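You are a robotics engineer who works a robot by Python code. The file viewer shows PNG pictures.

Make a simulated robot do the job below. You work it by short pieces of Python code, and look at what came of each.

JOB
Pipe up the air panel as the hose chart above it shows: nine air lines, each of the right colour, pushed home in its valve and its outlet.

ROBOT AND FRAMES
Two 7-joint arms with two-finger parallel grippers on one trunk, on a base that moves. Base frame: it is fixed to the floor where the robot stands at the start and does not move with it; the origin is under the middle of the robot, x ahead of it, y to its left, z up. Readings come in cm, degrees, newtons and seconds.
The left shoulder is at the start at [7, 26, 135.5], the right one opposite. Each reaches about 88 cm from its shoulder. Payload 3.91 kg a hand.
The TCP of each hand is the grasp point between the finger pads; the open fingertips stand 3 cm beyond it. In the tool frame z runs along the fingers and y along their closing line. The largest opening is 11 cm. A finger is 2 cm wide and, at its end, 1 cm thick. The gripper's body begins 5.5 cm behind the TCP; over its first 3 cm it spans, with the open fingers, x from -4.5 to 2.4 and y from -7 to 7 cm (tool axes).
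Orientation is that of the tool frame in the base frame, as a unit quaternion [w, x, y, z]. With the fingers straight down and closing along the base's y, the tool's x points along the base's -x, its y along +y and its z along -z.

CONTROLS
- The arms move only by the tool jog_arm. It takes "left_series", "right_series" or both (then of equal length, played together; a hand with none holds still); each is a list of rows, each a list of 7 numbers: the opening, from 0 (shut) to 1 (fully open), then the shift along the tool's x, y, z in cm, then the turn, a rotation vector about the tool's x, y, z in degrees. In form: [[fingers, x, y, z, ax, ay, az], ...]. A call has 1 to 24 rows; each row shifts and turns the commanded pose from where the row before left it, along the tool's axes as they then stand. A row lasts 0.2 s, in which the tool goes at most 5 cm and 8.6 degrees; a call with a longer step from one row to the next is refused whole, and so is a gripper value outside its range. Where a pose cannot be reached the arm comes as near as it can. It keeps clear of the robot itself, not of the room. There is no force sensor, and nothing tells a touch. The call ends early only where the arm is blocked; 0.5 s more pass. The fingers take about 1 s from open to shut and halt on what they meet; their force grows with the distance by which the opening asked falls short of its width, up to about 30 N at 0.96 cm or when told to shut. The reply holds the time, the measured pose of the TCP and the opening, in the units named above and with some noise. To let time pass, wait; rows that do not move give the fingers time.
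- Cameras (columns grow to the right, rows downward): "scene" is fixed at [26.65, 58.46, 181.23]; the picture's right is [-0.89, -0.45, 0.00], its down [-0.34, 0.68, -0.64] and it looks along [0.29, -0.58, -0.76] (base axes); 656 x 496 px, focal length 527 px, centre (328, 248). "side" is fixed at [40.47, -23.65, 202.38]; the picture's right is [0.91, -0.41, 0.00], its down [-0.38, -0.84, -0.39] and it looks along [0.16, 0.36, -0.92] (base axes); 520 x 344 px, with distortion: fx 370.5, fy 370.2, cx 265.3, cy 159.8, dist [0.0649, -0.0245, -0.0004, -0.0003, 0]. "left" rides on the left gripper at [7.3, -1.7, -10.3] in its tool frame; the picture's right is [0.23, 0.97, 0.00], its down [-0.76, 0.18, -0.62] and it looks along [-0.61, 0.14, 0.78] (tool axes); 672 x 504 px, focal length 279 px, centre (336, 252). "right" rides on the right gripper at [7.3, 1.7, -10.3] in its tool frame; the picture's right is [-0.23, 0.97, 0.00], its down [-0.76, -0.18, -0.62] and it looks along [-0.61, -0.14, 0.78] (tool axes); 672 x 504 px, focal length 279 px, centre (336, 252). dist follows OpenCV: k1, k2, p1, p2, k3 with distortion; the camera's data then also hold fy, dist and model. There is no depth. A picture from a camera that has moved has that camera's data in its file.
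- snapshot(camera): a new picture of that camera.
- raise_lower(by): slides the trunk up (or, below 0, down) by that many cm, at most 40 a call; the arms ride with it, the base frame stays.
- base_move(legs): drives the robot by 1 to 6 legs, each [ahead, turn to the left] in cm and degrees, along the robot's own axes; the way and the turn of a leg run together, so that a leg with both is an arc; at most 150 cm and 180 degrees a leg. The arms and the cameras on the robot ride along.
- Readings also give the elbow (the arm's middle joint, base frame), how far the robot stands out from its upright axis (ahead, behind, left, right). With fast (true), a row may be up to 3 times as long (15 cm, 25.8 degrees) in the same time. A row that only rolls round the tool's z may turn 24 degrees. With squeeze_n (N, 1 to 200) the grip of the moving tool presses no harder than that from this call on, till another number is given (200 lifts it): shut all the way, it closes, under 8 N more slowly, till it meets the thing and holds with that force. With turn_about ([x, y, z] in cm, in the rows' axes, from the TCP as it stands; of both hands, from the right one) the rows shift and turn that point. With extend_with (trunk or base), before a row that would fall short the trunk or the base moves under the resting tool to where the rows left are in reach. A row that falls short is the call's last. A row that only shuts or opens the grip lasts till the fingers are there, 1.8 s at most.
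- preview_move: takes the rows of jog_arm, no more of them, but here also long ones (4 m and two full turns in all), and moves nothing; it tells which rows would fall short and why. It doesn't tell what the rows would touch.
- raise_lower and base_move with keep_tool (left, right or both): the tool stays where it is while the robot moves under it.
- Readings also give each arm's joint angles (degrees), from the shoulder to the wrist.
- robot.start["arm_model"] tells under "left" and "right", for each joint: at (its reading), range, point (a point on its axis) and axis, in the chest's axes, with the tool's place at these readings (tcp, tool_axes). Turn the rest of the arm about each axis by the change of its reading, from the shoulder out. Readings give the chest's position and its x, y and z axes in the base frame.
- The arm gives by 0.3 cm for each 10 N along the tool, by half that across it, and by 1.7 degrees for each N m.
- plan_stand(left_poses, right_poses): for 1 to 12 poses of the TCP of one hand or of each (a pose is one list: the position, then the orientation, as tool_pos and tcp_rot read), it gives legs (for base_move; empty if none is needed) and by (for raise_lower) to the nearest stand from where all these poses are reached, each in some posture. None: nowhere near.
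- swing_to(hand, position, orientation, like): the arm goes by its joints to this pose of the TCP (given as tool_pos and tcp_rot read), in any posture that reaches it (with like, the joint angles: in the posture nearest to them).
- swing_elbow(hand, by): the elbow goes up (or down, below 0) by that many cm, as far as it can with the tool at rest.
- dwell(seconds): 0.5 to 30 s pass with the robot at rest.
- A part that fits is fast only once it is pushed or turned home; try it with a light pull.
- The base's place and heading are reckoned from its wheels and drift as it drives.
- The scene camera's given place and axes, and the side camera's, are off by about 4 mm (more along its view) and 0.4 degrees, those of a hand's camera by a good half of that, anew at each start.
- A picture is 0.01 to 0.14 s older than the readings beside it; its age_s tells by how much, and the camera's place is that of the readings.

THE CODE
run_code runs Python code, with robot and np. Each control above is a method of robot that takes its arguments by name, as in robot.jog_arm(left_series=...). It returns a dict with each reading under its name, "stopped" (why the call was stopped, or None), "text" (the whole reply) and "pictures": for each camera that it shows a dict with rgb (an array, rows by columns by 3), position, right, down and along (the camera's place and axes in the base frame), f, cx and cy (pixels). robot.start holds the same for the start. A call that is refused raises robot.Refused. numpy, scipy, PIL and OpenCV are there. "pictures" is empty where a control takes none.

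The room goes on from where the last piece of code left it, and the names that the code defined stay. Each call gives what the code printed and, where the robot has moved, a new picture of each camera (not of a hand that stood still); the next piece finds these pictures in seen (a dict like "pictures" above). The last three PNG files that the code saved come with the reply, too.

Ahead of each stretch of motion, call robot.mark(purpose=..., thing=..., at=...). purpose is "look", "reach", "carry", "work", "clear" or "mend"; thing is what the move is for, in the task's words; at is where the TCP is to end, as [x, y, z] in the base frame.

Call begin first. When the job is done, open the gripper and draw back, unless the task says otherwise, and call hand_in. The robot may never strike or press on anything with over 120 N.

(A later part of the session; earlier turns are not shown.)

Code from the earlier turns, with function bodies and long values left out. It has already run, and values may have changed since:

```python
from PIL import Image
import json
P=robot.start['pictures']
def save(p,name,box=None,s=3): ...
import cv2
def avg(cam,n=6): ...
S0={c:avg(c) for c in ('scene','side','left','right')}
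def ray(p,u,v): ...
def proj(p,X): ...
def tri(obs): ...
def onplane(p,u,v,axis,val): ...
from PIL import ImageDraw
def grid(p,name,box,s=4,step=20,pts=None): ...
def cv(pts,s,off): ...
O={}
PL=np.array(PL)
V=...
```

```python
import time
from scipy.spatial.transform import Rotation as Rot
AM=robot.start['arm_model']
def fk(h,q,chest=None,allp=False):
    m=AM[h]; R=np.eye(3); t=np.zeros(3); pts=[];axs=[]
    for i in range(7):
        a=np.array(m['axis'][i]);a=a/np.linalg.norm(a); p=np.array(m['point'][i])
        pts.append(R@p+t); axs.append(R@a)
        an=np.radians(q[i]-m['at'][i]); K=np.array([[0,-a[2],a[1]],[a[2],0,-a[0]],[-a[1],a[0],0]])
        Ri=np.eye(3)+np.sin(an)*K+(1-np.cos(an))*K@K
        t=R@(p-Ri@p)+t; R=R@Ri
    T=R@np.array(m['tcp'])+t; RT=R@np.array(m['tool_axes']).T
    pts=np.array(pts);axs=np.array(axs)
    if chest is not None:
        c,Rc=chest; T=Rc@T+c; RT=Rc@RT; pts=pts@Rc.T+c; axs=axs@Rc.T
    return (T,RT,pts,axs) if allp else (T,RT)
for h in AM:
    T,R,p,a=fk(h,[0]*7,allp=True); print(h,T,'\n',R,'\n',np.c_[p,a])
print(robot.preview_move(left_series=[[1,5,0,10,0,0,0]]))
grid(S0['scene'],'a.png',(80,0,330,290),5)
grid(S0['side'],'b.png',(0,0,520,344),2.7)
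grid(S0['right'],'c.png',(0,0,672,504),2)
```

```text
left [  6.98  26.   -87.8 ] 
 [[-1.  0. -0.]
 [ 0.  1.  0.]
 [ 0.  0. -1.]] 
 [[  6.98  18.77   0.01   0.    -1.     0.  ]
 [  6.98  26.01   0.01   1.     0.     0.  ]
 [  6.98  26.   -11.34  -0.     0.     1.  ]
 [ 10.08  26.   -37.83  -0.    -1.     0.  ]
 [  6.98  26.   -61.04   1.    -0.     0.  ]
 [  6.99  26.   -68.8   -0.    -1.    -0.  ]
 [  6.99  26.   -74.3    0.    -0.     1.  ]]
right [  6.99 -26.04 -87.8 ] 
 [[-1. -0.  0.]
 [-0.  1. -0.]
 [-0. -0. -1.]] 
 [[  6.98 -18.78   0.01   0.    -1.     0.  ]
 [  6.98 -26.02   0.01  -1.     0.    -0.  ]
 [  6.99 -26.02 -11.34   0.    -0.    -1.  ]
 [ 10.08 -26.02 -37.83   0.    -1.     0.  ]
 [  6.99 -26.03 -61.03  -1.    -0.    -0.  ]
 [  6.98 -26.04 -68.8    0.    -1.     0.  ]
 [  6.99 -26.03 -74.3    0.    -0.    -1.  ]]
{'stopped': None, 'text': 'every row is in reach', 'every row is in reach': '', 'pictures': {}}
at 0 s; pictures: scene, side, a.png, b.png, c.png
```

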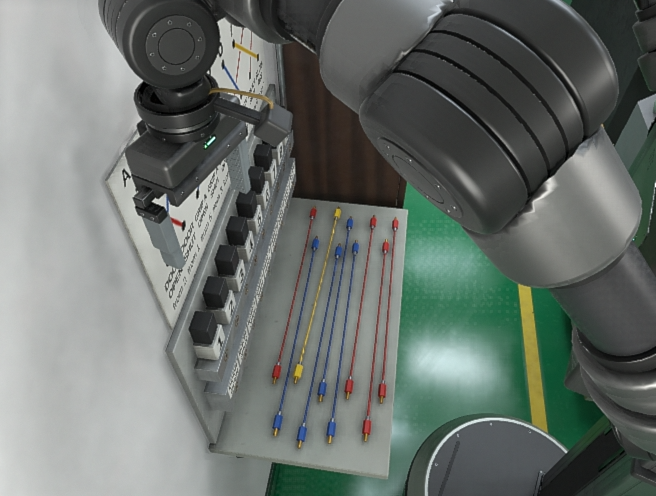

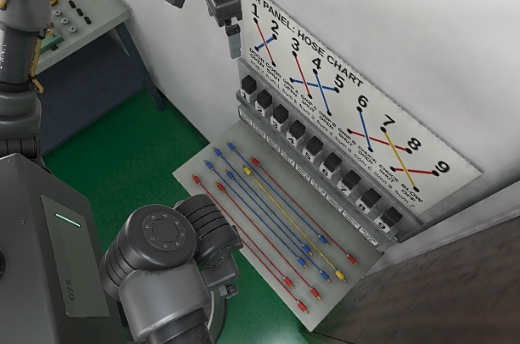

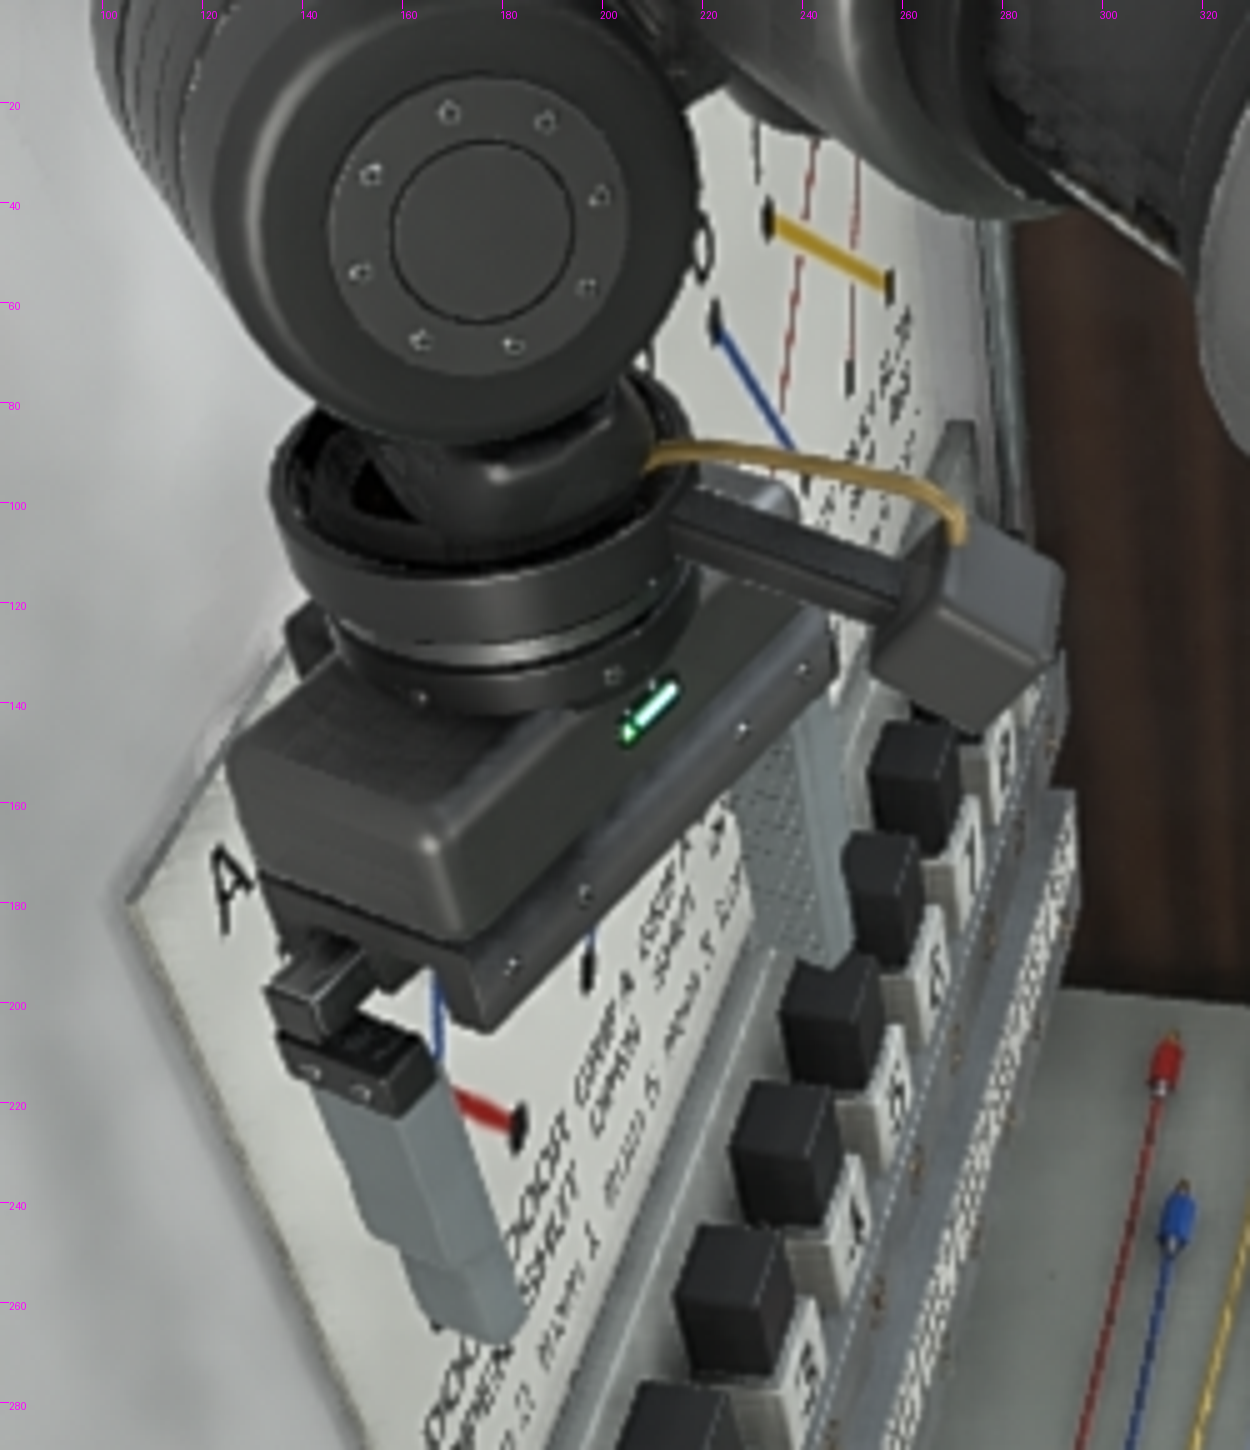

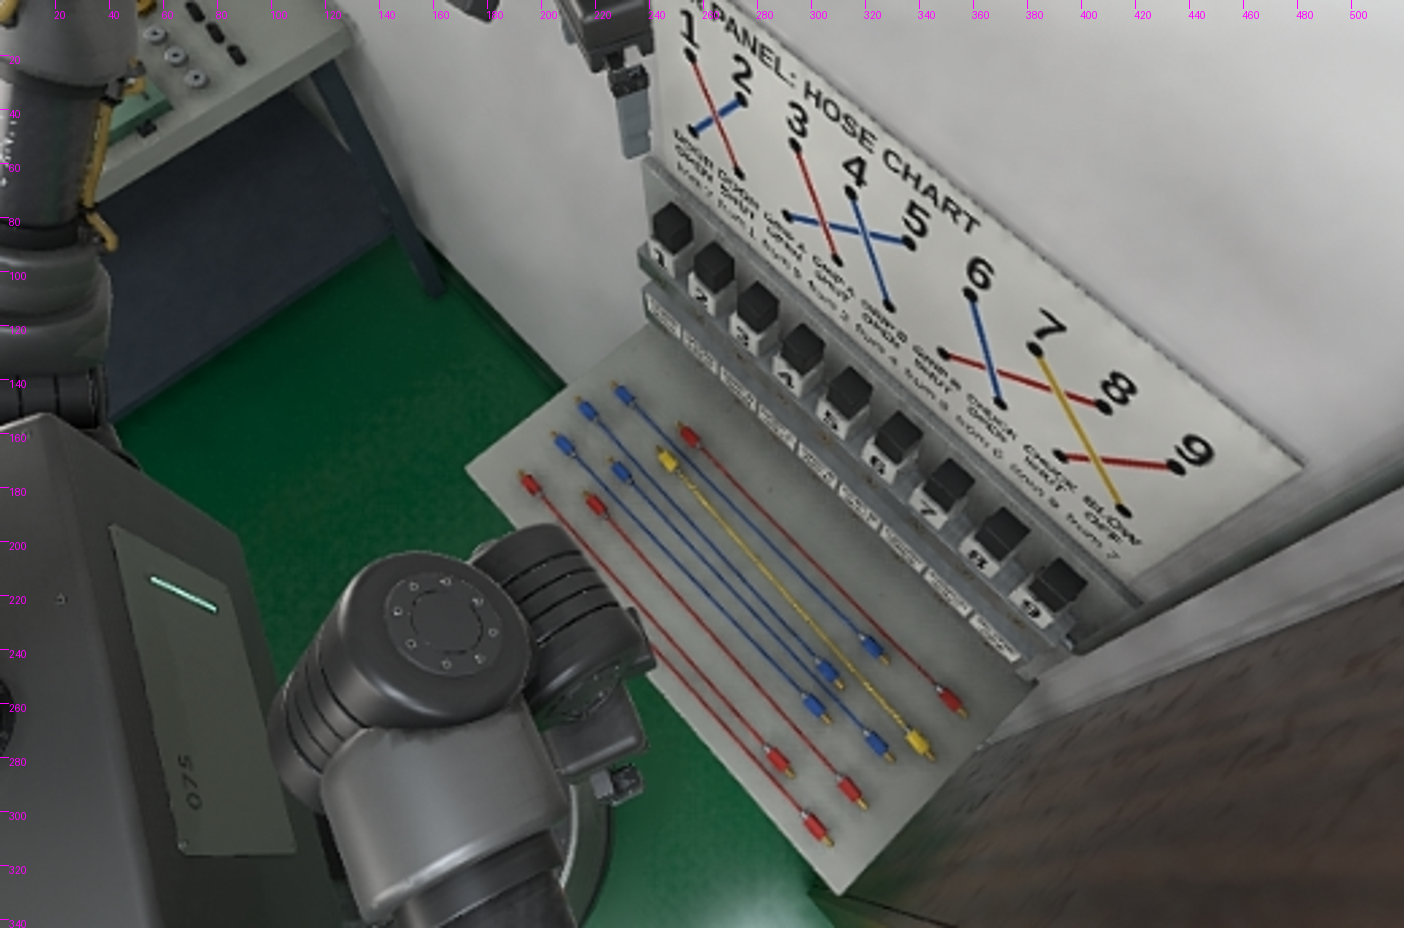

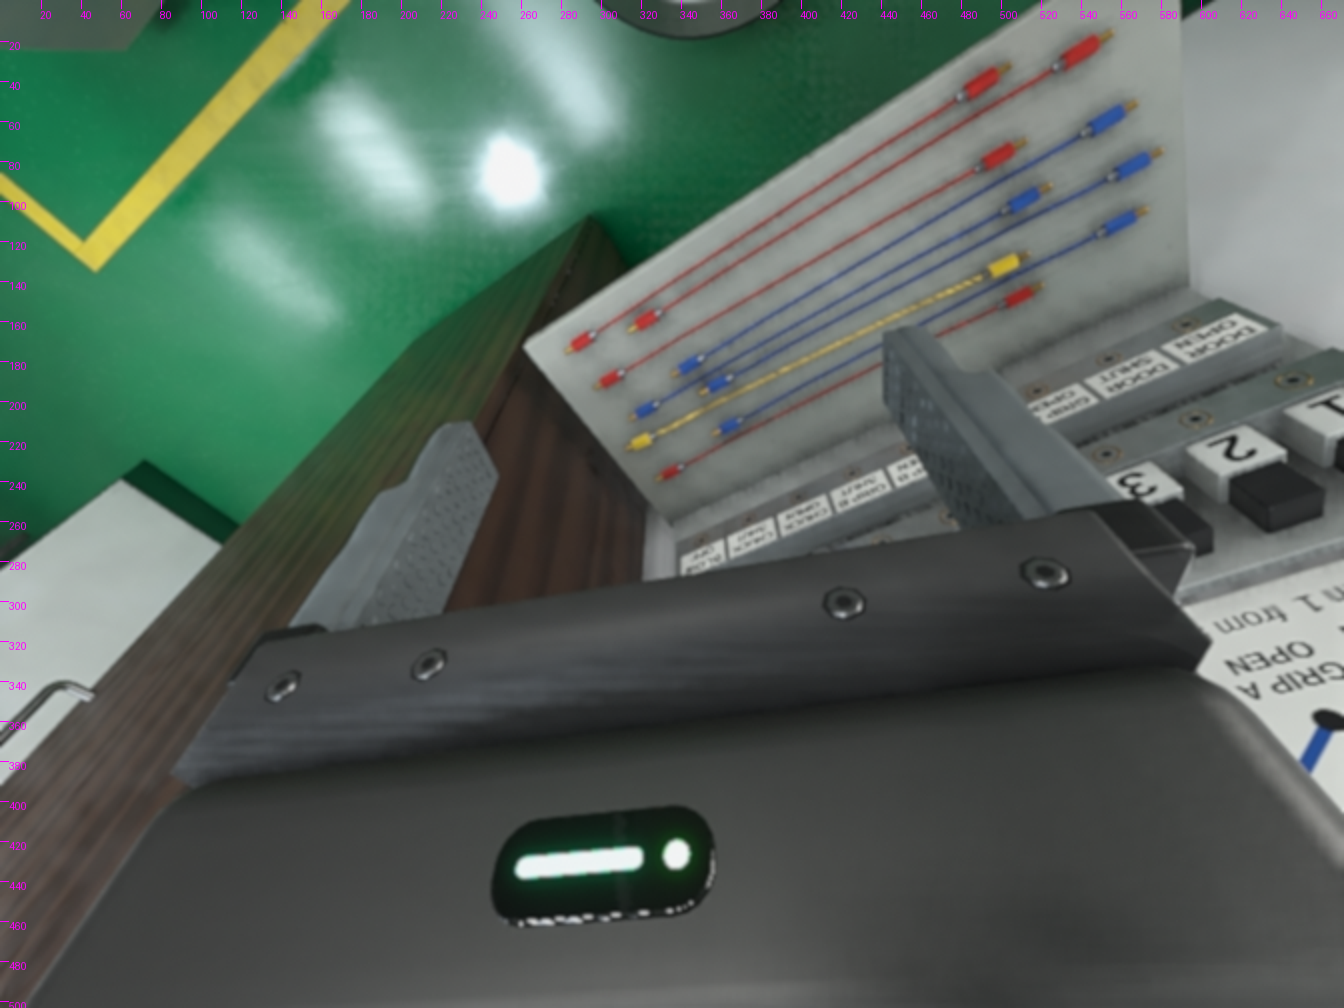

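```python
ang=np.radians(18.0)
Nn=np.array([np.cos(ang),np.sin(ang),0]);Ll=np.array([-np.sin(ang),np.cos(ang),0]);Zz=np.array([0,0,1.])
RP=np.array([Nn,Ll,Zz]).T   # panel->base
toP=lambda X:np.array(X)@RP
toB=lambda X:np.array(X)@RP.T
print(toP(PL))
r=S0['right']
for u,v in [(296,107),(208,170),(315,133)]: print('floor',toP(onplane(r,u,v,2,0)))
print('cab bottom side cam',toP(onplane(S0['side'],695/5+160,1350/5+60,2,0)),toP(onplane(S0['side'],900/5+160,1398/5+60,2,0)))
def onP(p,u,v,axis,val):
    o,d=ray(p,u,v);o=toP(o);d=toP(d); return o+(val-o[axis])/d[axis]*d
print('scene cab edge at l=-47:',onP(S0['scene'],406,185,1,-47),onP(S0['scene'],404,208,1,-47))
print('side cab back edge at n=66',[onP(S0['side'],u/2.7,v/2.7,0,66) for u,v in [(985,748),(1400,588)]])
print('side cab back edge at l=-47',[onP(S0['side'],u/2.7,v/2.7,1,-47) for u,v in [(985,748),(1400,588)]])
# gripper housing in tool frame
def q2R(q): return Rot.from_quat([q[1],q[2],q[3],q[0]]).as_matrix()
def R2q(R): x,y,z,w=Rot.from_matrix(R).as_quat(); return [float(w),float(x),float(y),float(z)]
def intool(h,p,st,u,v,axis,val):
    o,d=ray(p,u,v);R=q2R(st[h+'_tcp_rot']);t=np.array(st[h+'_tool_pos']);o=R.T@(o-t);d=R.T@d;return o+(val-o[axis])/d[axis]*d
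for u,v in [(1100,506),(262,632)]: print('rail',intool('right',r,robot.start,u/2,v/2,2,-5.5))
for u,v in [(883,332),(885,400),(470,422),(497,475)]: print('tip',intool('right',r,robot.start,u/2,v/2,2,3))
# blocks on the face n=64.5
for nm,(u,v) in dict(oBL=(1258,521),oTL=(1367,570),vBL=(1455,610)).items(): print(nm,onP(r,u/3.5+250-.5,v/3.5-.5,0,64.5))
for u,v in [(1200,568),(1065,628),(940,684),(712,785),(616,829),(522,870),(436,909),(353,944)]: print(onP(r,u/3.5+250-.5,v/3.5-.5,0,64.5))
for u,v in [(1388,665),(1216,733),(1061,795)]: print(onP(r,u/3.5+250-.5,v/3.5-.5,0,64.5))
grid(S0['left'],'a.png',(260,0,372,90),12)
grid(S0['left'],'b.png',(10,0,140,110),11)
grid(S0['scene'],'c.png',(260,355,400,455),10)
```

```text
[[ 60.24   2.43  89.23]
 [ 60.59 -40.12  89.17]
 [ 57.96  11.99  89.25]
 [ 58.41 -30.51  89.14]
 [ 56.21   1.75  89.41]
 [ 54.73 -40.72  89.29]
 [ 53.3   13.45  89.3 ]
 [ 52.85 -28.96  89.15]
 [ 51.13   4.55  89.3 ]
 [ 51.35 -37.95  89.2 ]
 [ 48.28  11.94  89.1 ]
 [ 49.1  -30.63  89.37]
 [ 46.18   3.36  89.22]
 [ 45.95 -39.1   89.19]
 [ 42.1   10.64  89.  ]
 [ 42.38 -31.92  89.01]
 [ 39.98   3.18  88.94]
 [ 40.67 -39.32  88.93]]
floor [ 40.14 -49.5    0.  ]
floor [  40.49 -109.23    0.  ]
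floor [ 54.69 -48.33   0.  ]
cab bottom side cam [ 40.14 -49.79   0.  ] [ 52.05 -66.04   0.  ]
scene cab edge at l=-47: [ 38.82 -47.    94.67] [ 38.44 -47.    86.9 ]
side cab back edge at n=66 [array([ 66.  , -48.43,  65.85]), array([ 66.  , -48.78, 150.87])]
side cab back edge at l=-47 [array([ 62.3 , -47.  ,  80.35]), array([ 61.5 , -47.  , 157.53])]
rail [ 2.47  5.57 -5.5 ]
rail [ 2.67 -4.79 -5.5 ]
tip [1.01 5.71 3.  ]
tip [-0.9   5.76  3.  ]
tip [ 0.98 -5.21  3.  ]
tip [-0.83 -5.24  3.  ]
oBL [64.5  14.7  97.33]
oTL [ 64.5   14.62 103.92]
vBL [ 64.5   14.55 108.34]
[64.5  11.17 98.91]
[64.5   4.99 98.94]
[64.5  -1.21 99.  ]
[ 64.5  -13.77  99.04]
[ 64.5  -19.67  99.18]
[ 64.5  -25.79  99.14]
[ 64.5  -31.78  99.25]
[ 64.5 -37.9  99.1]
[ 64.5   11.15 109.86]
[ 64.5    4.93 109.89]
[ 64.5   -1.25 109.96]
at 0 s; pictures: a.png, b.png, c.png
```

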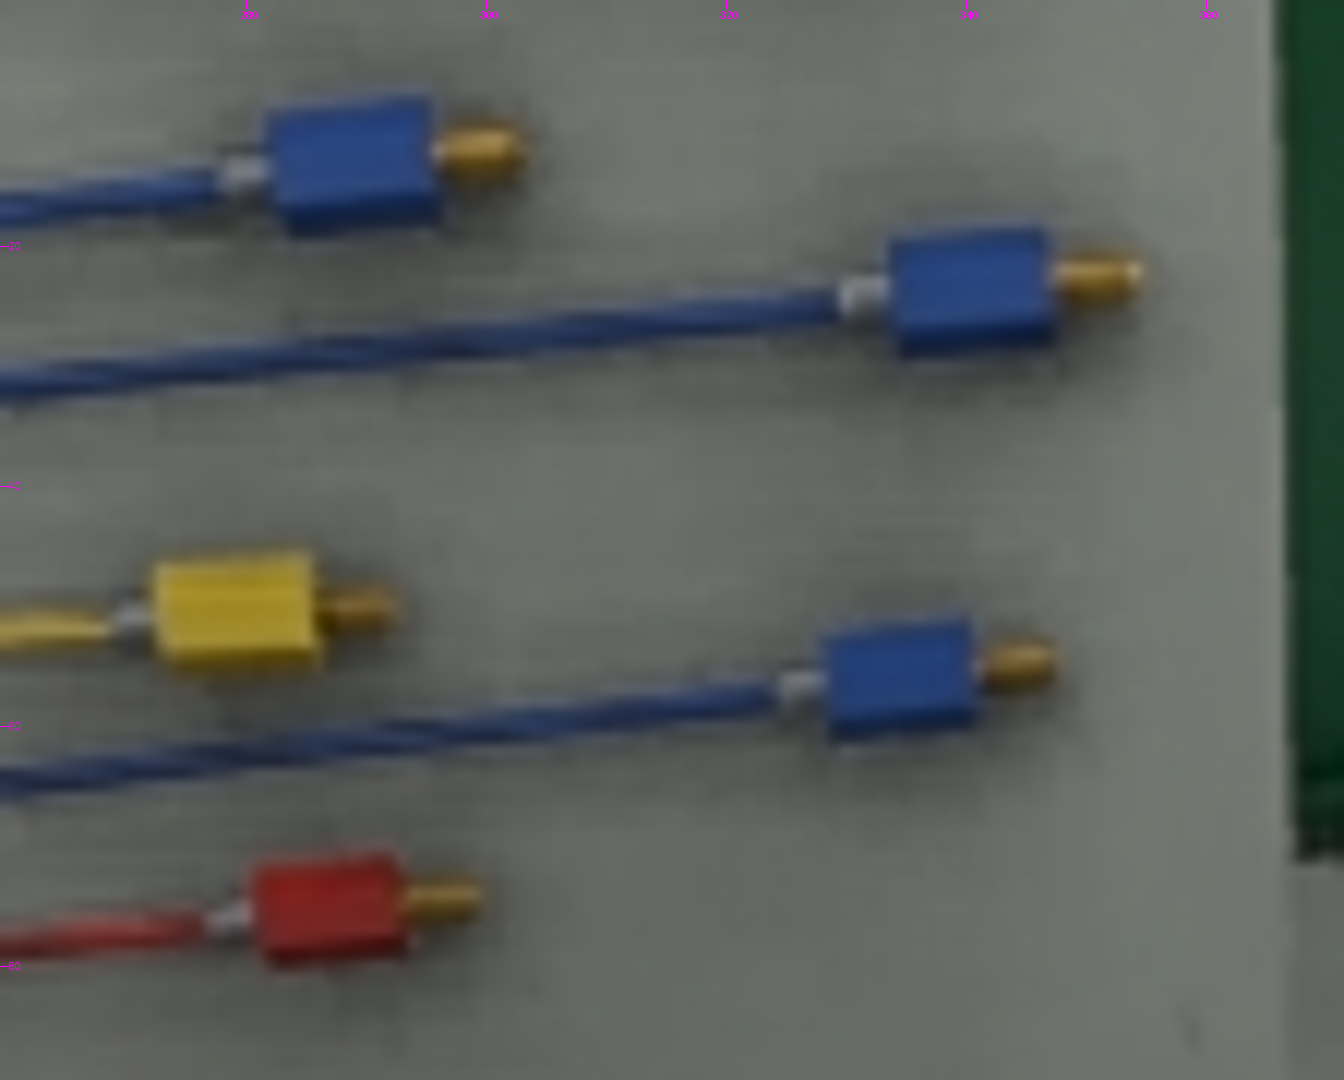

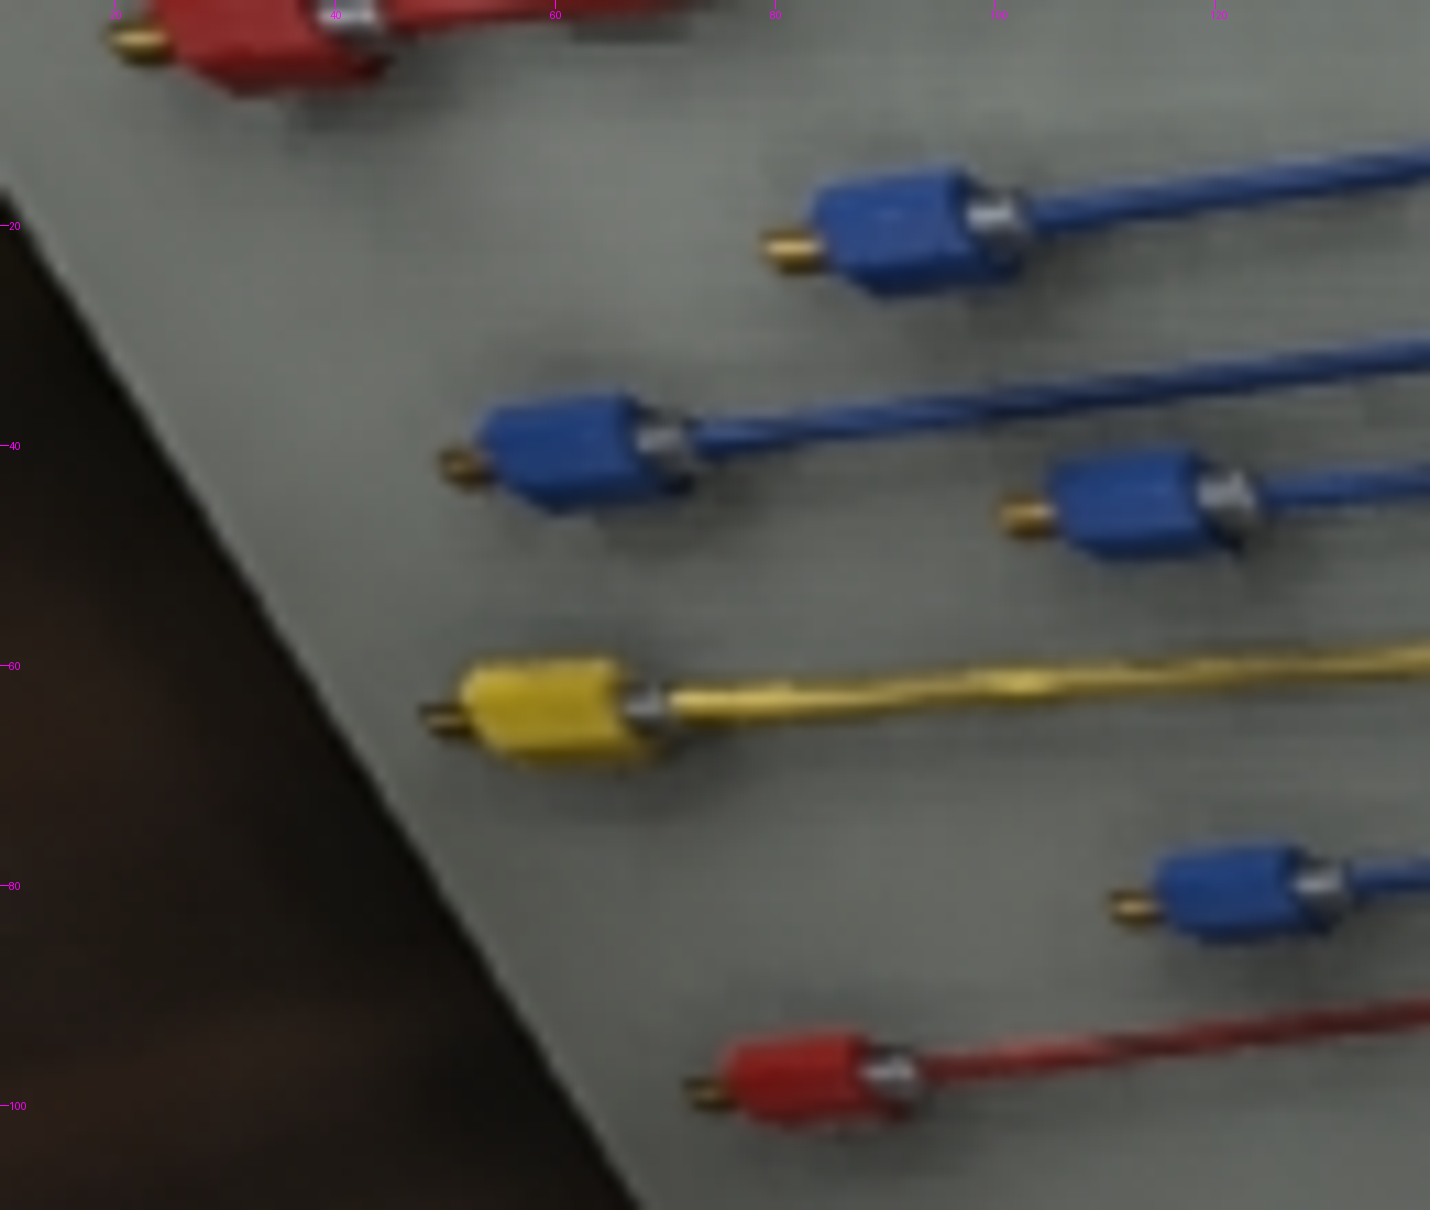

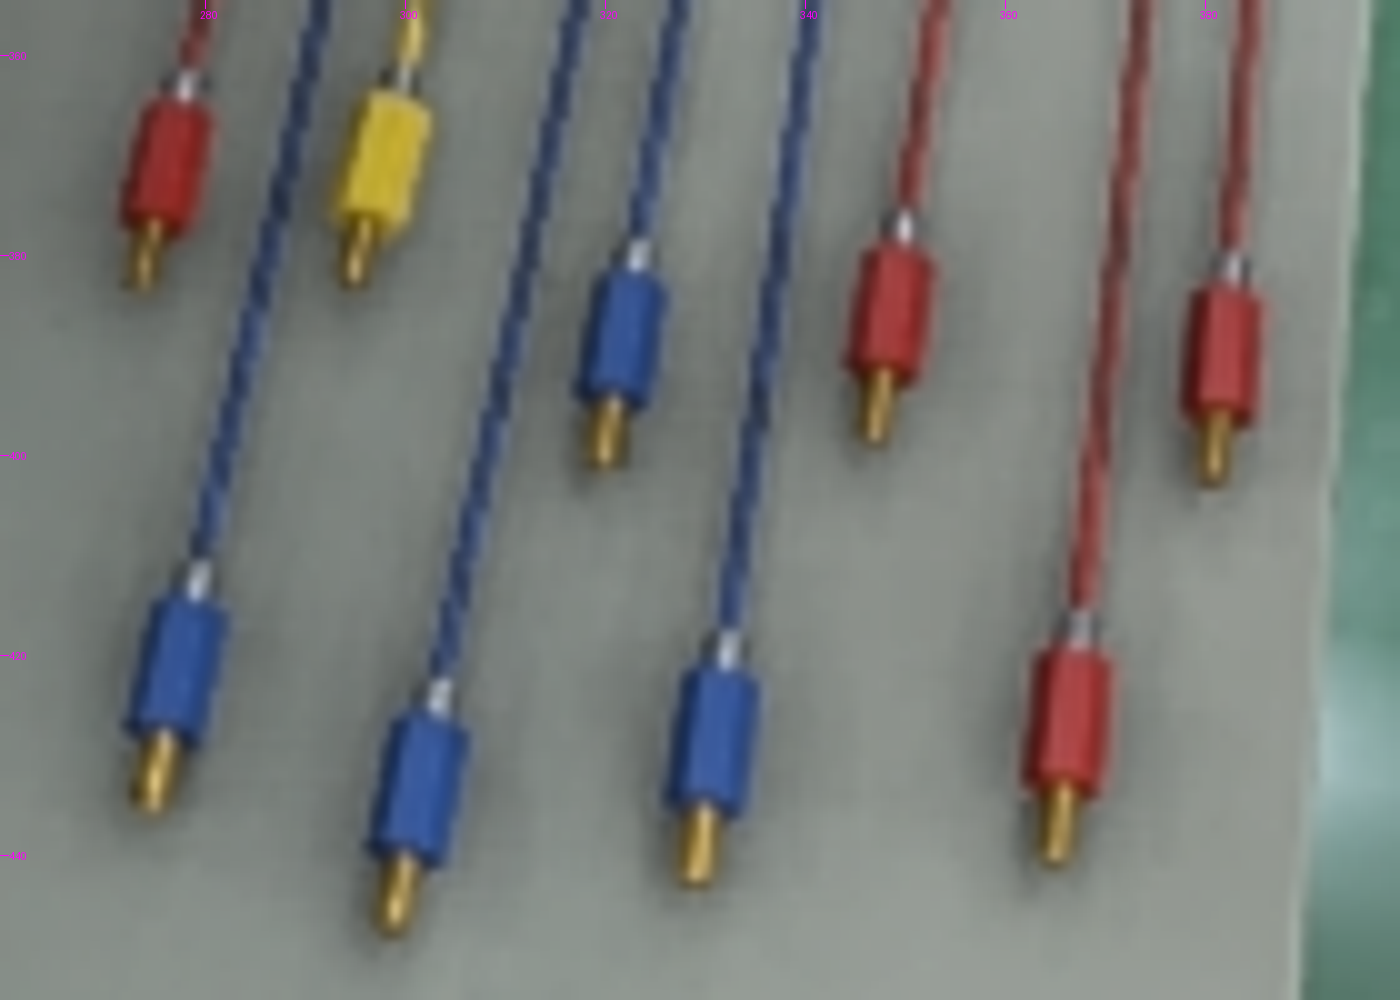

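```python
def rect(p,n,l0,l1,z0,z1,s=20):
    L,Z=np.meshgrid(np.arange(l0,l1,-1/s),np.arange(z1,z0,-1/s))
    X=toB(np.stack([np.full_like(L,n),L,Z],-1)); uv=proj(p,X).astype(np.float32)
    return cv2.remap(p['rgb'],uv[...,0],uv[...,1],cv2.INTER_CUBIC)
Image.fromarray(rect(S0['side'],68.3,20,-48,118,158,20)).save('a.png')
Image.fromarray(np.vstack([rect(S0['right'],64.5,18,-45,95,120,22),rect(S0['side'],64.5,18,-45,95,120,22)])).save('b.png')
CH=(np.array([0,0,135.45]),np.eye(3))
def ik(h,T,R,q0,chest=CH,qn=None,it=80,wn=0.02):
    q=np.array(q0,float); rg=np.array(AM[h]['range'])
    for k in range(it):
        t,r,p,a=fk(h,q,chest,True)
        e=np.r_[T-t,Rot.from_matrix(R@r.T).as_rotvec()*30]
        J=np.r_[np.cross(a,t-p).T,a.T*30]*np.pi/180
        Ji=J.T@np.linalg.inv(J@J.T+1e-4*np.eye(6))
        dq=Ji@e
        if qn is not None and k<it-10: dq+=(np.eye(7)-Ji@J)@((np.array(qn)-q)*np.array([.3,1,1,.3,1,.3,.1]))*0.3
        m=np.abs(dq).max()
        if m>12: dq*=12/m
        q=np.clip(q+dq,rg[:,0]+1,rg[:,1]-1)
    t,r=fk(h,q,chest)
    return q,np.linalg.norm(T-t)+30*np.linalg.norm(Rot.from_matrix(R@r.T).as_rotvec())
def toolR(az,th=32,roll=0,el=0):
    # plug axis azimuth in panel frame (0 = into the panel, +90 = left), hand pitch th, roll>0 leans the hand to the left of the axis
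    t=np.radians(th); a=np.array([1.,0,0]);u=np.array([0,0,1.])
    x=-np.cos(t)*a-np.sin(t)*u; z=np.sin(t)*a-np.cos(t)*u
    R=np.array([x,np.cross(z,x),z]).T
    return RP@Rot.from_euler('ZYX',[az,-el,-roll],degrees=True).as_matrix()@R
def gpt(th=32,c1=-0.8,h=0.55):
    t=np.radians(th);a=np.array([-np.cos(t),0,np.sin(t)]);u=np.array([-np.sin(t),0,-np.cos(t)])
    return np.array([1,0,3.])-c1*a+h*u,a
G,Aax=gpt();print(G,Aax)
QN={'left':[20,20,0,80,0,-50,0],'right':[20,20,0,80,0,-50,0]}
for dz,dx in [(0,0),(-8,0),(-8,5),(0,5)]:
  ch=(np.array([dx,0,135.45+dz]),np.eye(3)); print('----',dz,dx)
  for h,P_,az,roll in [('left',(58,12,89.2),90,0),('left',(60,2.4,89.2),75,0),('left',(40,3,89.2),90,0),('right',(60.5,-40,89.2),-75,0),('right',(49,-30,89.2),-90,0),('right',(40,-39,89.2),-90,0),
    ('left',(63,11,99),0,0),('left',(63,11,110),0,0),('left',(63,-20,99),0,0),('left',(63,-38.5,99),0,50),('left',(63,-13,99),0,70),('right',(63,-38.5,99),0,0),('right',(63,-38.5,110),0,0),('right',(63,5,110),0,0),('right',(63,11,110),0,-20)]:
    R=toolR(az,32,roll);T=toB(P_)-R@G
    q,e=ik(h,T,R,QN[h],ch,QN[h]); print(h,P_,az,roll,q.round(0),round(e,2),'elbow',toP(fk(h,q,ch,True)[2][3]).round(0))
```

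```text
[0.03 0.   2.96] [-0.85  0.    0.53]
---- 0 0
left (58, 12, 89.2) 90 0 [ 49. -22.  48.  71.  83.  -4.  -7.] 20.96 elbow [ 38.   2. 114.]
left (60, 2.4, 89.2) 75 0 [ 48. -22. -15.  30.  83. -58.  18.] 17.66 elbow [ 37.  -0. 114.]
left (40, 3, 89.2) 90 0 [ 18. -22.   3. 108.  83.  17. -15.] 62.85 elbow [ 24.   5. 103.]
right (60.5, -40, 89.2) -75 0 [ 48.   1. -45.  50.   4. -88.  87.] 0.0 elbow [ 27. -34. 112.]
right (49, -30, 89.2) -90 0 [ 36. -22.   9.  63.  83. -21. -15.] 27.8 elbow [ 25. -21. 109.]
right (40, -39, 89.2) -90 0 [  23.   15.  -38.   99.  -13. -114.  115.] 2.82 elbow [ 12. -39. 102.]
left (63, 11, 99) 0 0 [  16.   12.   -9.  115.   -1. -101.   28.] 0.0 elbow [ 30.  25. 101.]
left (63, 11, 110) 0 0 [  28.   10.   -7.  122.    0. -114.   23.] 5.13 elbow [ 36.  22. 104.]
left (63, -20, 99) 0 0 [ 45.  -7. -47.  73.  -6. -95.  67.] 0.0 elbow [ 39.   8. 111.]
left (63, -38.5, 99) 0 50 [ 38. -22. -24.  54.   2. -40.  63.] 3.4 elbow [ 32.   1. 110.]
left (63, -13, 99) 0 70 [ 17.  12. -19.  95. -29. -25. 103.] 0.0 elbow [ 30.  25. 101.]
right (63, -38.5, 99) 0 0 [ 36.  -9.   4.  80.  -4. -85. -15.] 0.0 elbow [ 24. -29. 107.]
right (63, -38.5, 110) 0 0 [  44.   -9.    2.   87.    2. -100.  -17.] 0.0 elbow [ 27. -30. 111.]
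right (63, 5, 110) 0 0 [ 50. -22. -45.  66.  -7. -94.  43.] 15.82 elbow [ 30. -20. 115.]
right (63, 11, 110) 0 -20 [ 43. -22. -35.  69. -11. -84.  47.] 23.31 elbow [ 27. -20. 112.]
---- -8 0
left (58, 12, 89.2) 90 0 [  33.   11.  -28.   94.   -4. -114.  126.] 21.27 elbow [38. 21. 98.]
left (60, 2.4, 89.2) 75 0 [  39.    4.  -36.   82.   -5. -114.  122.] 13.82 elbow [ 40.  15. 100.]
left (40, 3, 89.2) 90 0 [  62.  -22.  -80.    3.   83. -114.  -34.] 72.95 elbow [ 38.  -3. 112.]
right (60.5, -40, 89.2) -75 0 [  49.    3.  -40.   63.   -4. -100.   89.] 0.0 elbow [ 27. -36. 105.]
right (49, -30, 89.2) -90 0 [  38.    0.  -44.   86.   -8. -114.  114.] 10.16 elbow [ 23. -33.  99.]
right (40, -39, 89.2) -90 0 [  27.   13.  -35.  109.  -10. -114.  107.] 14.5 elbow [ 15. -39.  95.]
left (63, 11, 99) 0 0 [  25.   10.   -8.  121.    0. -114.   24.] 0.67 elbow [34. 23. 95.]
left (63, 11, 110) 0 0 [  40.    9.   -7.  125.    1. -114.   20.] 17.62 elbow [ 42.  20. 101.]
left (63, -20, 99) 0 0 [  49.   -9.  -40.   79.   -8. -105.   64.] 0.0 elbow [ 40.   6. 105.]
left (63, -38.5, 99) 0 50 [ 41. -22. -26.  64.   1. -53.  67.] 2.32 elbow [ 33.   0. 103.]
left (63, -13, 99) 0 70 [  41.  -22.   37.  107.   83. -101.  -77.] 30.4 elbow [ 35.   3. 102.]
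right (63, -38.5, 99) 0 0 [ 42.  -9.   2.  86.   1. -96. -17.] 0.0 elbow [ 26. -30. 102.]
right (63, -38.5, 110) 0 0 [  52.   -8.    1.   88.    4. -109.  -17.] 0.0 elbow [ 30. -31. 107.]
right (63, 5, 110) 0 0 [  56.  -22.  -40.   69.   -2. -103.   37.] 21.02 elbow [ 32. -21. 110.]
right (63, 11, 110) 0 -20 [ 48. -22. -31.  74.  -3. -96.  40.] 29.78 elbow [ 29. -20. 106.]
---- -8 5
left (58, 12, 89.2) 90 0 [  28.   12.  -27.  106.   -5. -114.  127.] 27.63 elbow [40. 21. 96.]
left (60, 2.4, 89.2) 75 0 [  34.    5.  -36.   95.   -6. -114.  124.] 20.38 elbow [42. 15. 97.]
left (40, 3, 89.2) 90 0 [  9. -22. -17. 118.  83.  30. -22.] 62.86 elbow [23.  4. 94.]
right (60.5, -40, 89.2) -75 0 [  43.    6.  -39.   78.   -9. -108.   94.] 0.0 elbow [ 29. -39. 101.]
right (49, -30, 89.2) -90 0 [  33.    1.  -45.   98.   -9. -114.  116.] 16.32 elbow [ 25. -34.  97.]
right (40, -39, 89.2) -90 0 [  21.   13.  -34.  119.  -13. -114.  110.] 19.7 elbow [ 16. -40.  94.]
left (63, 11, 99) 0 0 [  19.   11.   -7.  131.    0. -114.   25.] 4.66 elbow [36. 23. 93.]
left (63, 11, 110) 0 0 [  39.   10.   -7.  137.    2. -114.   20.] 26.86 elbow [ 46.  19. 100.]
left (63, -20, 99) 0 0 [  44.   -8.  -42.   91.  -11. -112.   68.] 0.0 elbow [ 43.   6. 102.]
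left (63, -38.5, 99) 0 50 [ 33. -22. -32.  77.   8. -59.  63.] 0.58 elbow [ 35.  -0. 100.]
left (63, -13, 99) 0 70 [  30.  -22.   23.  116.   83. -106.  -69.] 24.91 elbow [35.  2. 98.]
right (63, -38.5, 99) 0 0 [  35.   -9.   -1.   98.    4. -103.  -18.] 0.0 elbow [ 28. -30.  99.]
right (63, -38.5, 110) 0 0 [  47.   -8.   -2.  100.    5. -114.  -16.] 2.21 elbow [ 33. -33. 104.]
right (63, 5, 110) 0 0 [  52.  -22.  -47.   78.    1. -110.   38.] 19.17 elbow [ 35. -22. 108.]
right (63, 11, 110) 0 -20 [  43.  -22.  -40.   82.    2. -100.   40.] 27.32 elbow [ 32. -21. 104.]
---- 0 5
left (58, 12, 89.2) 90 0 [ 41. -22.  41.  91.  83.  -4. -19.] 31.02 elbow [ 40.   2. 110.]
left (60, 2.4, 89.2) 75 0 [ 38. -22.  28.  81.  83.  -6. -17.] 36.44 elbow [ 39.   1. 109.]
left (40, 3, 89.2) 90 0 [  8. -22.  -6. 112.  83.  16. -15.] 59.73 elbow [ 22.   5. 101.]
right (60.5, -40, 89.2) -75 0 [ 43. -22.  -5.  44.  80. -46.  -5.] 0.81 elbow [ 33. -23. 112.]
right (49, -30, 89.2) -90 0 [  50.  -22.  -74.    3.   83. -114.  -16.] 35.77 elbow [ 34. -21. 114.]
right (40, -39, 89.2) -90 0 [  17.   17.  -39.  108.  -14. -114.  118.] 6.44 elbow [ 13. -41. 101.]
left (63, 11, 99) 0 0 [  10.   13.   -9.  125.   -2. -104.   30.] 0.0 elbow [ 31.  26. 100.]
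left (63, 11, 110) 0 0 [  24.   11.   -7.  133.    1. -114.   23.] 10.11 elbow [ 39.  22. 103.]
left (63, -20, 99) 0 0 [  40.   -4.  -48.   85.  -10. -102.   74.] 0.0 elbow [ 42.   8. 108.]
left (63, -38.5, 99) 0 50 [ 29. -22. -29.  68.   7. -47.  59.] 1.57 elbow [ 33.   0. 106.]
left (63, -13, 99) 0 70 [ 10.  15. -20. 105. -27. -28. 104.] 0.0 elbow [ 31.  26. 100.]
right (63, -38.5, 99) 0 0 [ 29. -10.   2.  93.  -0. -91. -18.] 0.0 elbow [ 25. -29. 104.]
right (63, -38.5, 110) 0 0 [  38.   -8.   -1.   99.    5. -107.  -18.] 0.0 elbow [ 29. -31. 108.]
right (63, 5, 110) 0 0 [  45.  -22.  -50.   75.   -6. -100.   46.] 13.57 elbow [ 33. -21. 113.]
right (63, 11, 110) 0 -20 [ 37. -22. -42.  78.  -7. -89.  48.] 20.79 elbow [ 30. -20. 109.]
at 0 s; pictures: a.png, b.png
```

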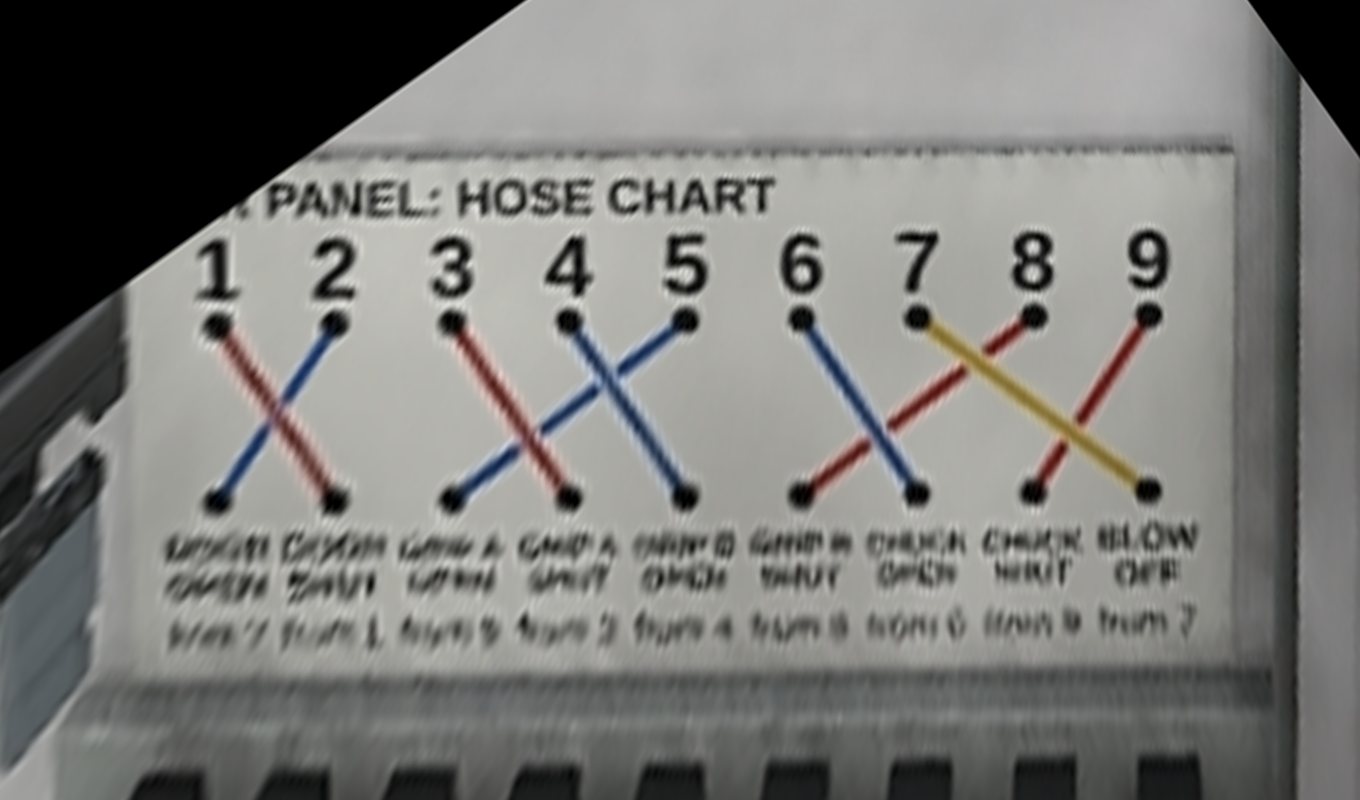

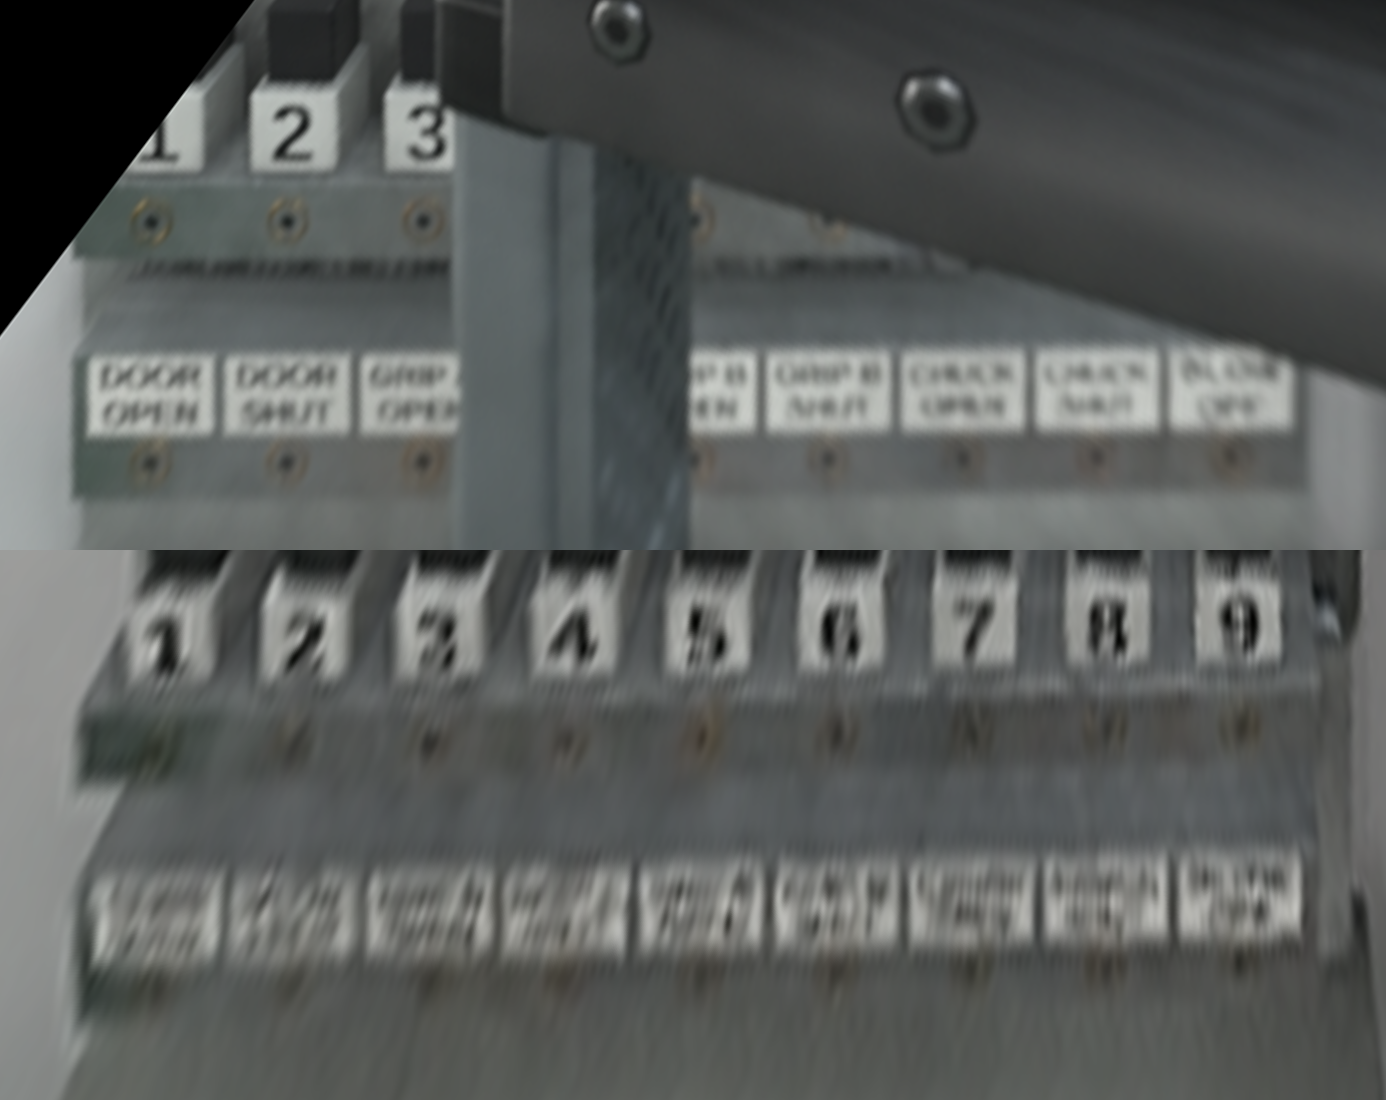

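```python
Z0={h:fk(h,[0]*7,allp=True) for h in AM}
def rotb(a,an):
    K=np.array([[0,-a[2],a[1]],[a[2],0,-a[0]],[-a[1],a[0],0]])
    return np.eye(3)+np.sin(an)[:,None,None]*K+(1-np.cos(an))[:,None,None]*(K@K)
def fkb(h,Q):
    T0,R0,p0,a0=Z0[h];n=len(Q);R=np.tile(np.eye(3),(n,1,1));t=np.zeros((n,3));P=np.zeros((n,7,3));A=np.zeros((n,7,3))
    for i in range(7):
        P[:,i]=R@p0[i]+t;A[:,i]=R@a0[i];Ri=rotb(a0[i],np.radians(Q[:,i]))
        t=np.einsum('nij,nj->ni',R,p0[i]-Ri@p0[i])+t;R=R@Ri
    return R@T0+t,R@R0,P,A
RG=np.array(AM['left']['range'])
def ikscan(h,T,R,j3=np.arange(-100,61,10),it=25):
    # T,R in chest frame, batch (m,3),(m,3,3); returns Q (m,k,7), err
    T=np.atleast_2d(T);R=R.reshape(-1,3,3);m=len(T);k=len(j3)
    Tt=np.repeat(T,k,0);Rt=np.repeat(R,k,0)
    Q=np.tile(np.array([30,10,0,80,0,-70,40.]),(m*k,1));Q[:,2]=np.tile(j3,m);fr=[0,1,3,4,5,6]
    for _ in range(it):
        t,r,P,A=fkb(h,Q)
        e=np.c_[Tt-t,Rot.from_matrix(Rt@r.transpose(0,2,1)).as_rotvec()*30]
        J=(np.concatenate([np.cross(A,t[:,None]-P),A*30],2).transpose(0,2,1)*np.pi/180)[:,:,fr]
        dq=np.einsum('nji,nj->ni',J,np.linalg.solve(J@J.transpose(0,2,1)+1e-4*np.eye(6),e[...,None])[...,0])
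        s=np.minimum(1,20/(np.abs(dq).max(1)+1e-9));Q[:,fr]+=dq*s[:,None];Q[:,3]=np.maximum(Q[:,3],3)
    err=np.linalg.norm(e,axis=1)
    mg=np.minimum(Q-RG[:,0],RG[:,1]-Q);mg[:,3]-=15;mg=mg.min(1);mg[err>0.05]=-99
    return Q.reshape(m,k,7),mg.reshape(m,k)
def chestof(n,l,hd,z):  # stand in panel frame
    return toB([n,l,z]),Rot.from_euler('z',hd+18,degrees=True).as_matrix()
TG={'left':[((58,12,89.2),90,0),((60,2.4,89.2),75,0),((56,2,89.2),90,0),((40,3,89.2),90,0),((63,11,99),0,0),((63,11,110),0,0),((63,-14,99),0,0),((63,-20,110),0,0),((63,-32,99),0,45),((63,-38.5,99),0,45),((58,-30,89.2),-90,0)],
'right':[((60.5,-40,89.2),-75,0),((58,-30,89.2),-90,0),((42,-32,89.2),-90,0),((40,-39,89.2),-90,0),((63,-38.5,99),0,0),((63,-38.5,110),0,0),((63,-14,110),0,0),((63,-1,110),0,0),((63,5,110),0,-20),((63,11,110),0,-20),((50,2,89.2),90,0)]}
def evalstand(n,l,hd,z,TG=TG):
    c,Rc=chestof(n,l,hd,z);out={}
    for h in TG:
        Rs=np.array([toolR(a,32,r) for _,a,r in TG[h]]);Ts=np.array([toB(p) for p,_,_ in TG[h]])-Rs@G
        Q,mg=ikscan(h,(Ts-c)@Rc,Rc.T@Rs);out[h]=mg.max(1).round(0).astype(int)
    return out
t0=time.time()
for st in [(0,0,-18,135.5),(0,0,-18,142),(-5,0,-18,142),(0,0,0,142),(0,-6,-10,142),(0,-10,0,142),(0,-10,0,135),(5,-10,0,142),(-5,-10,0,138),(0,-14,0,142),(0,-5,0,142)]:
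    o=evalstand(*st);print(st,o['left'],o['right'])
print(time.time()-t0)
```

```text
(0, 0, -18, 135.5) [ -9  -9 -12 -23  14  -5  16   7  26  13  15] [15  5 -8 -4 37 27 18  2  6 -4 15]
(0, 0, -18, 142) [ -3  11   4 -18  23   6  24  14  23   8   0] [12 -4 -2 -1 44 32 20  3  6 -3 10]
(-5, 0, -18, 142) [  9   6   3 -16  29  11  25  15  19 -99 -99] [-99 -99  -5  -2  32  34  16  -2   0 -12  -4]
(0, 0, 0, 142) [  5 -99 -99 -18  27  14   5  -6 -99 -99 -99] [23 14 -6 -3 39 29 14 15 15 18 38]
(0, -6, -10, 142) [ -2  11   8 -19  26   9  22  14  22   9  -3] [17  9 -7 -8 41 28 15  3  8 -2 14]
(0, -10, 0, 142) [ 15   6   3 -17  31  16  19   7  14   0 -99] [ 14  13 -12 -10  35  22  15   9  15   5  23]
(0, -10, 0, 135) [ -7   6  -7 -22  21  10  15   6  17   5  -2] [  7  -8 -17 -15  28  15   5   7  11   4  26]
(5, -10, 0, 142) [ -6  13  -6 -17  24   9  20  11  18   6   1] [  2  -6 -14  -9  25  15   9  12  11   6  27]
(-5, -10, 0, 138) [  5  -5   7 -18  30  18  16   5  11 -99 -99] [ 23   2 -15 -10  35  22  16   7  12   1  20]
(0, -14, 0, 142) [ 12  11  13 -14  35  20  21  12  21  10  -5] [ 23   9 -15 -11  35  19  16   4   8  -2  16]
(0, -5, 0, 142) [ 10   1  -1 -19  28  14  12   1   4 -99 -99] [ 24  13 -10  -5  37  26  14  14  17  13  31]
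3.0758373737335205
at 0 s; pictures: none, as the robot has not moved
```

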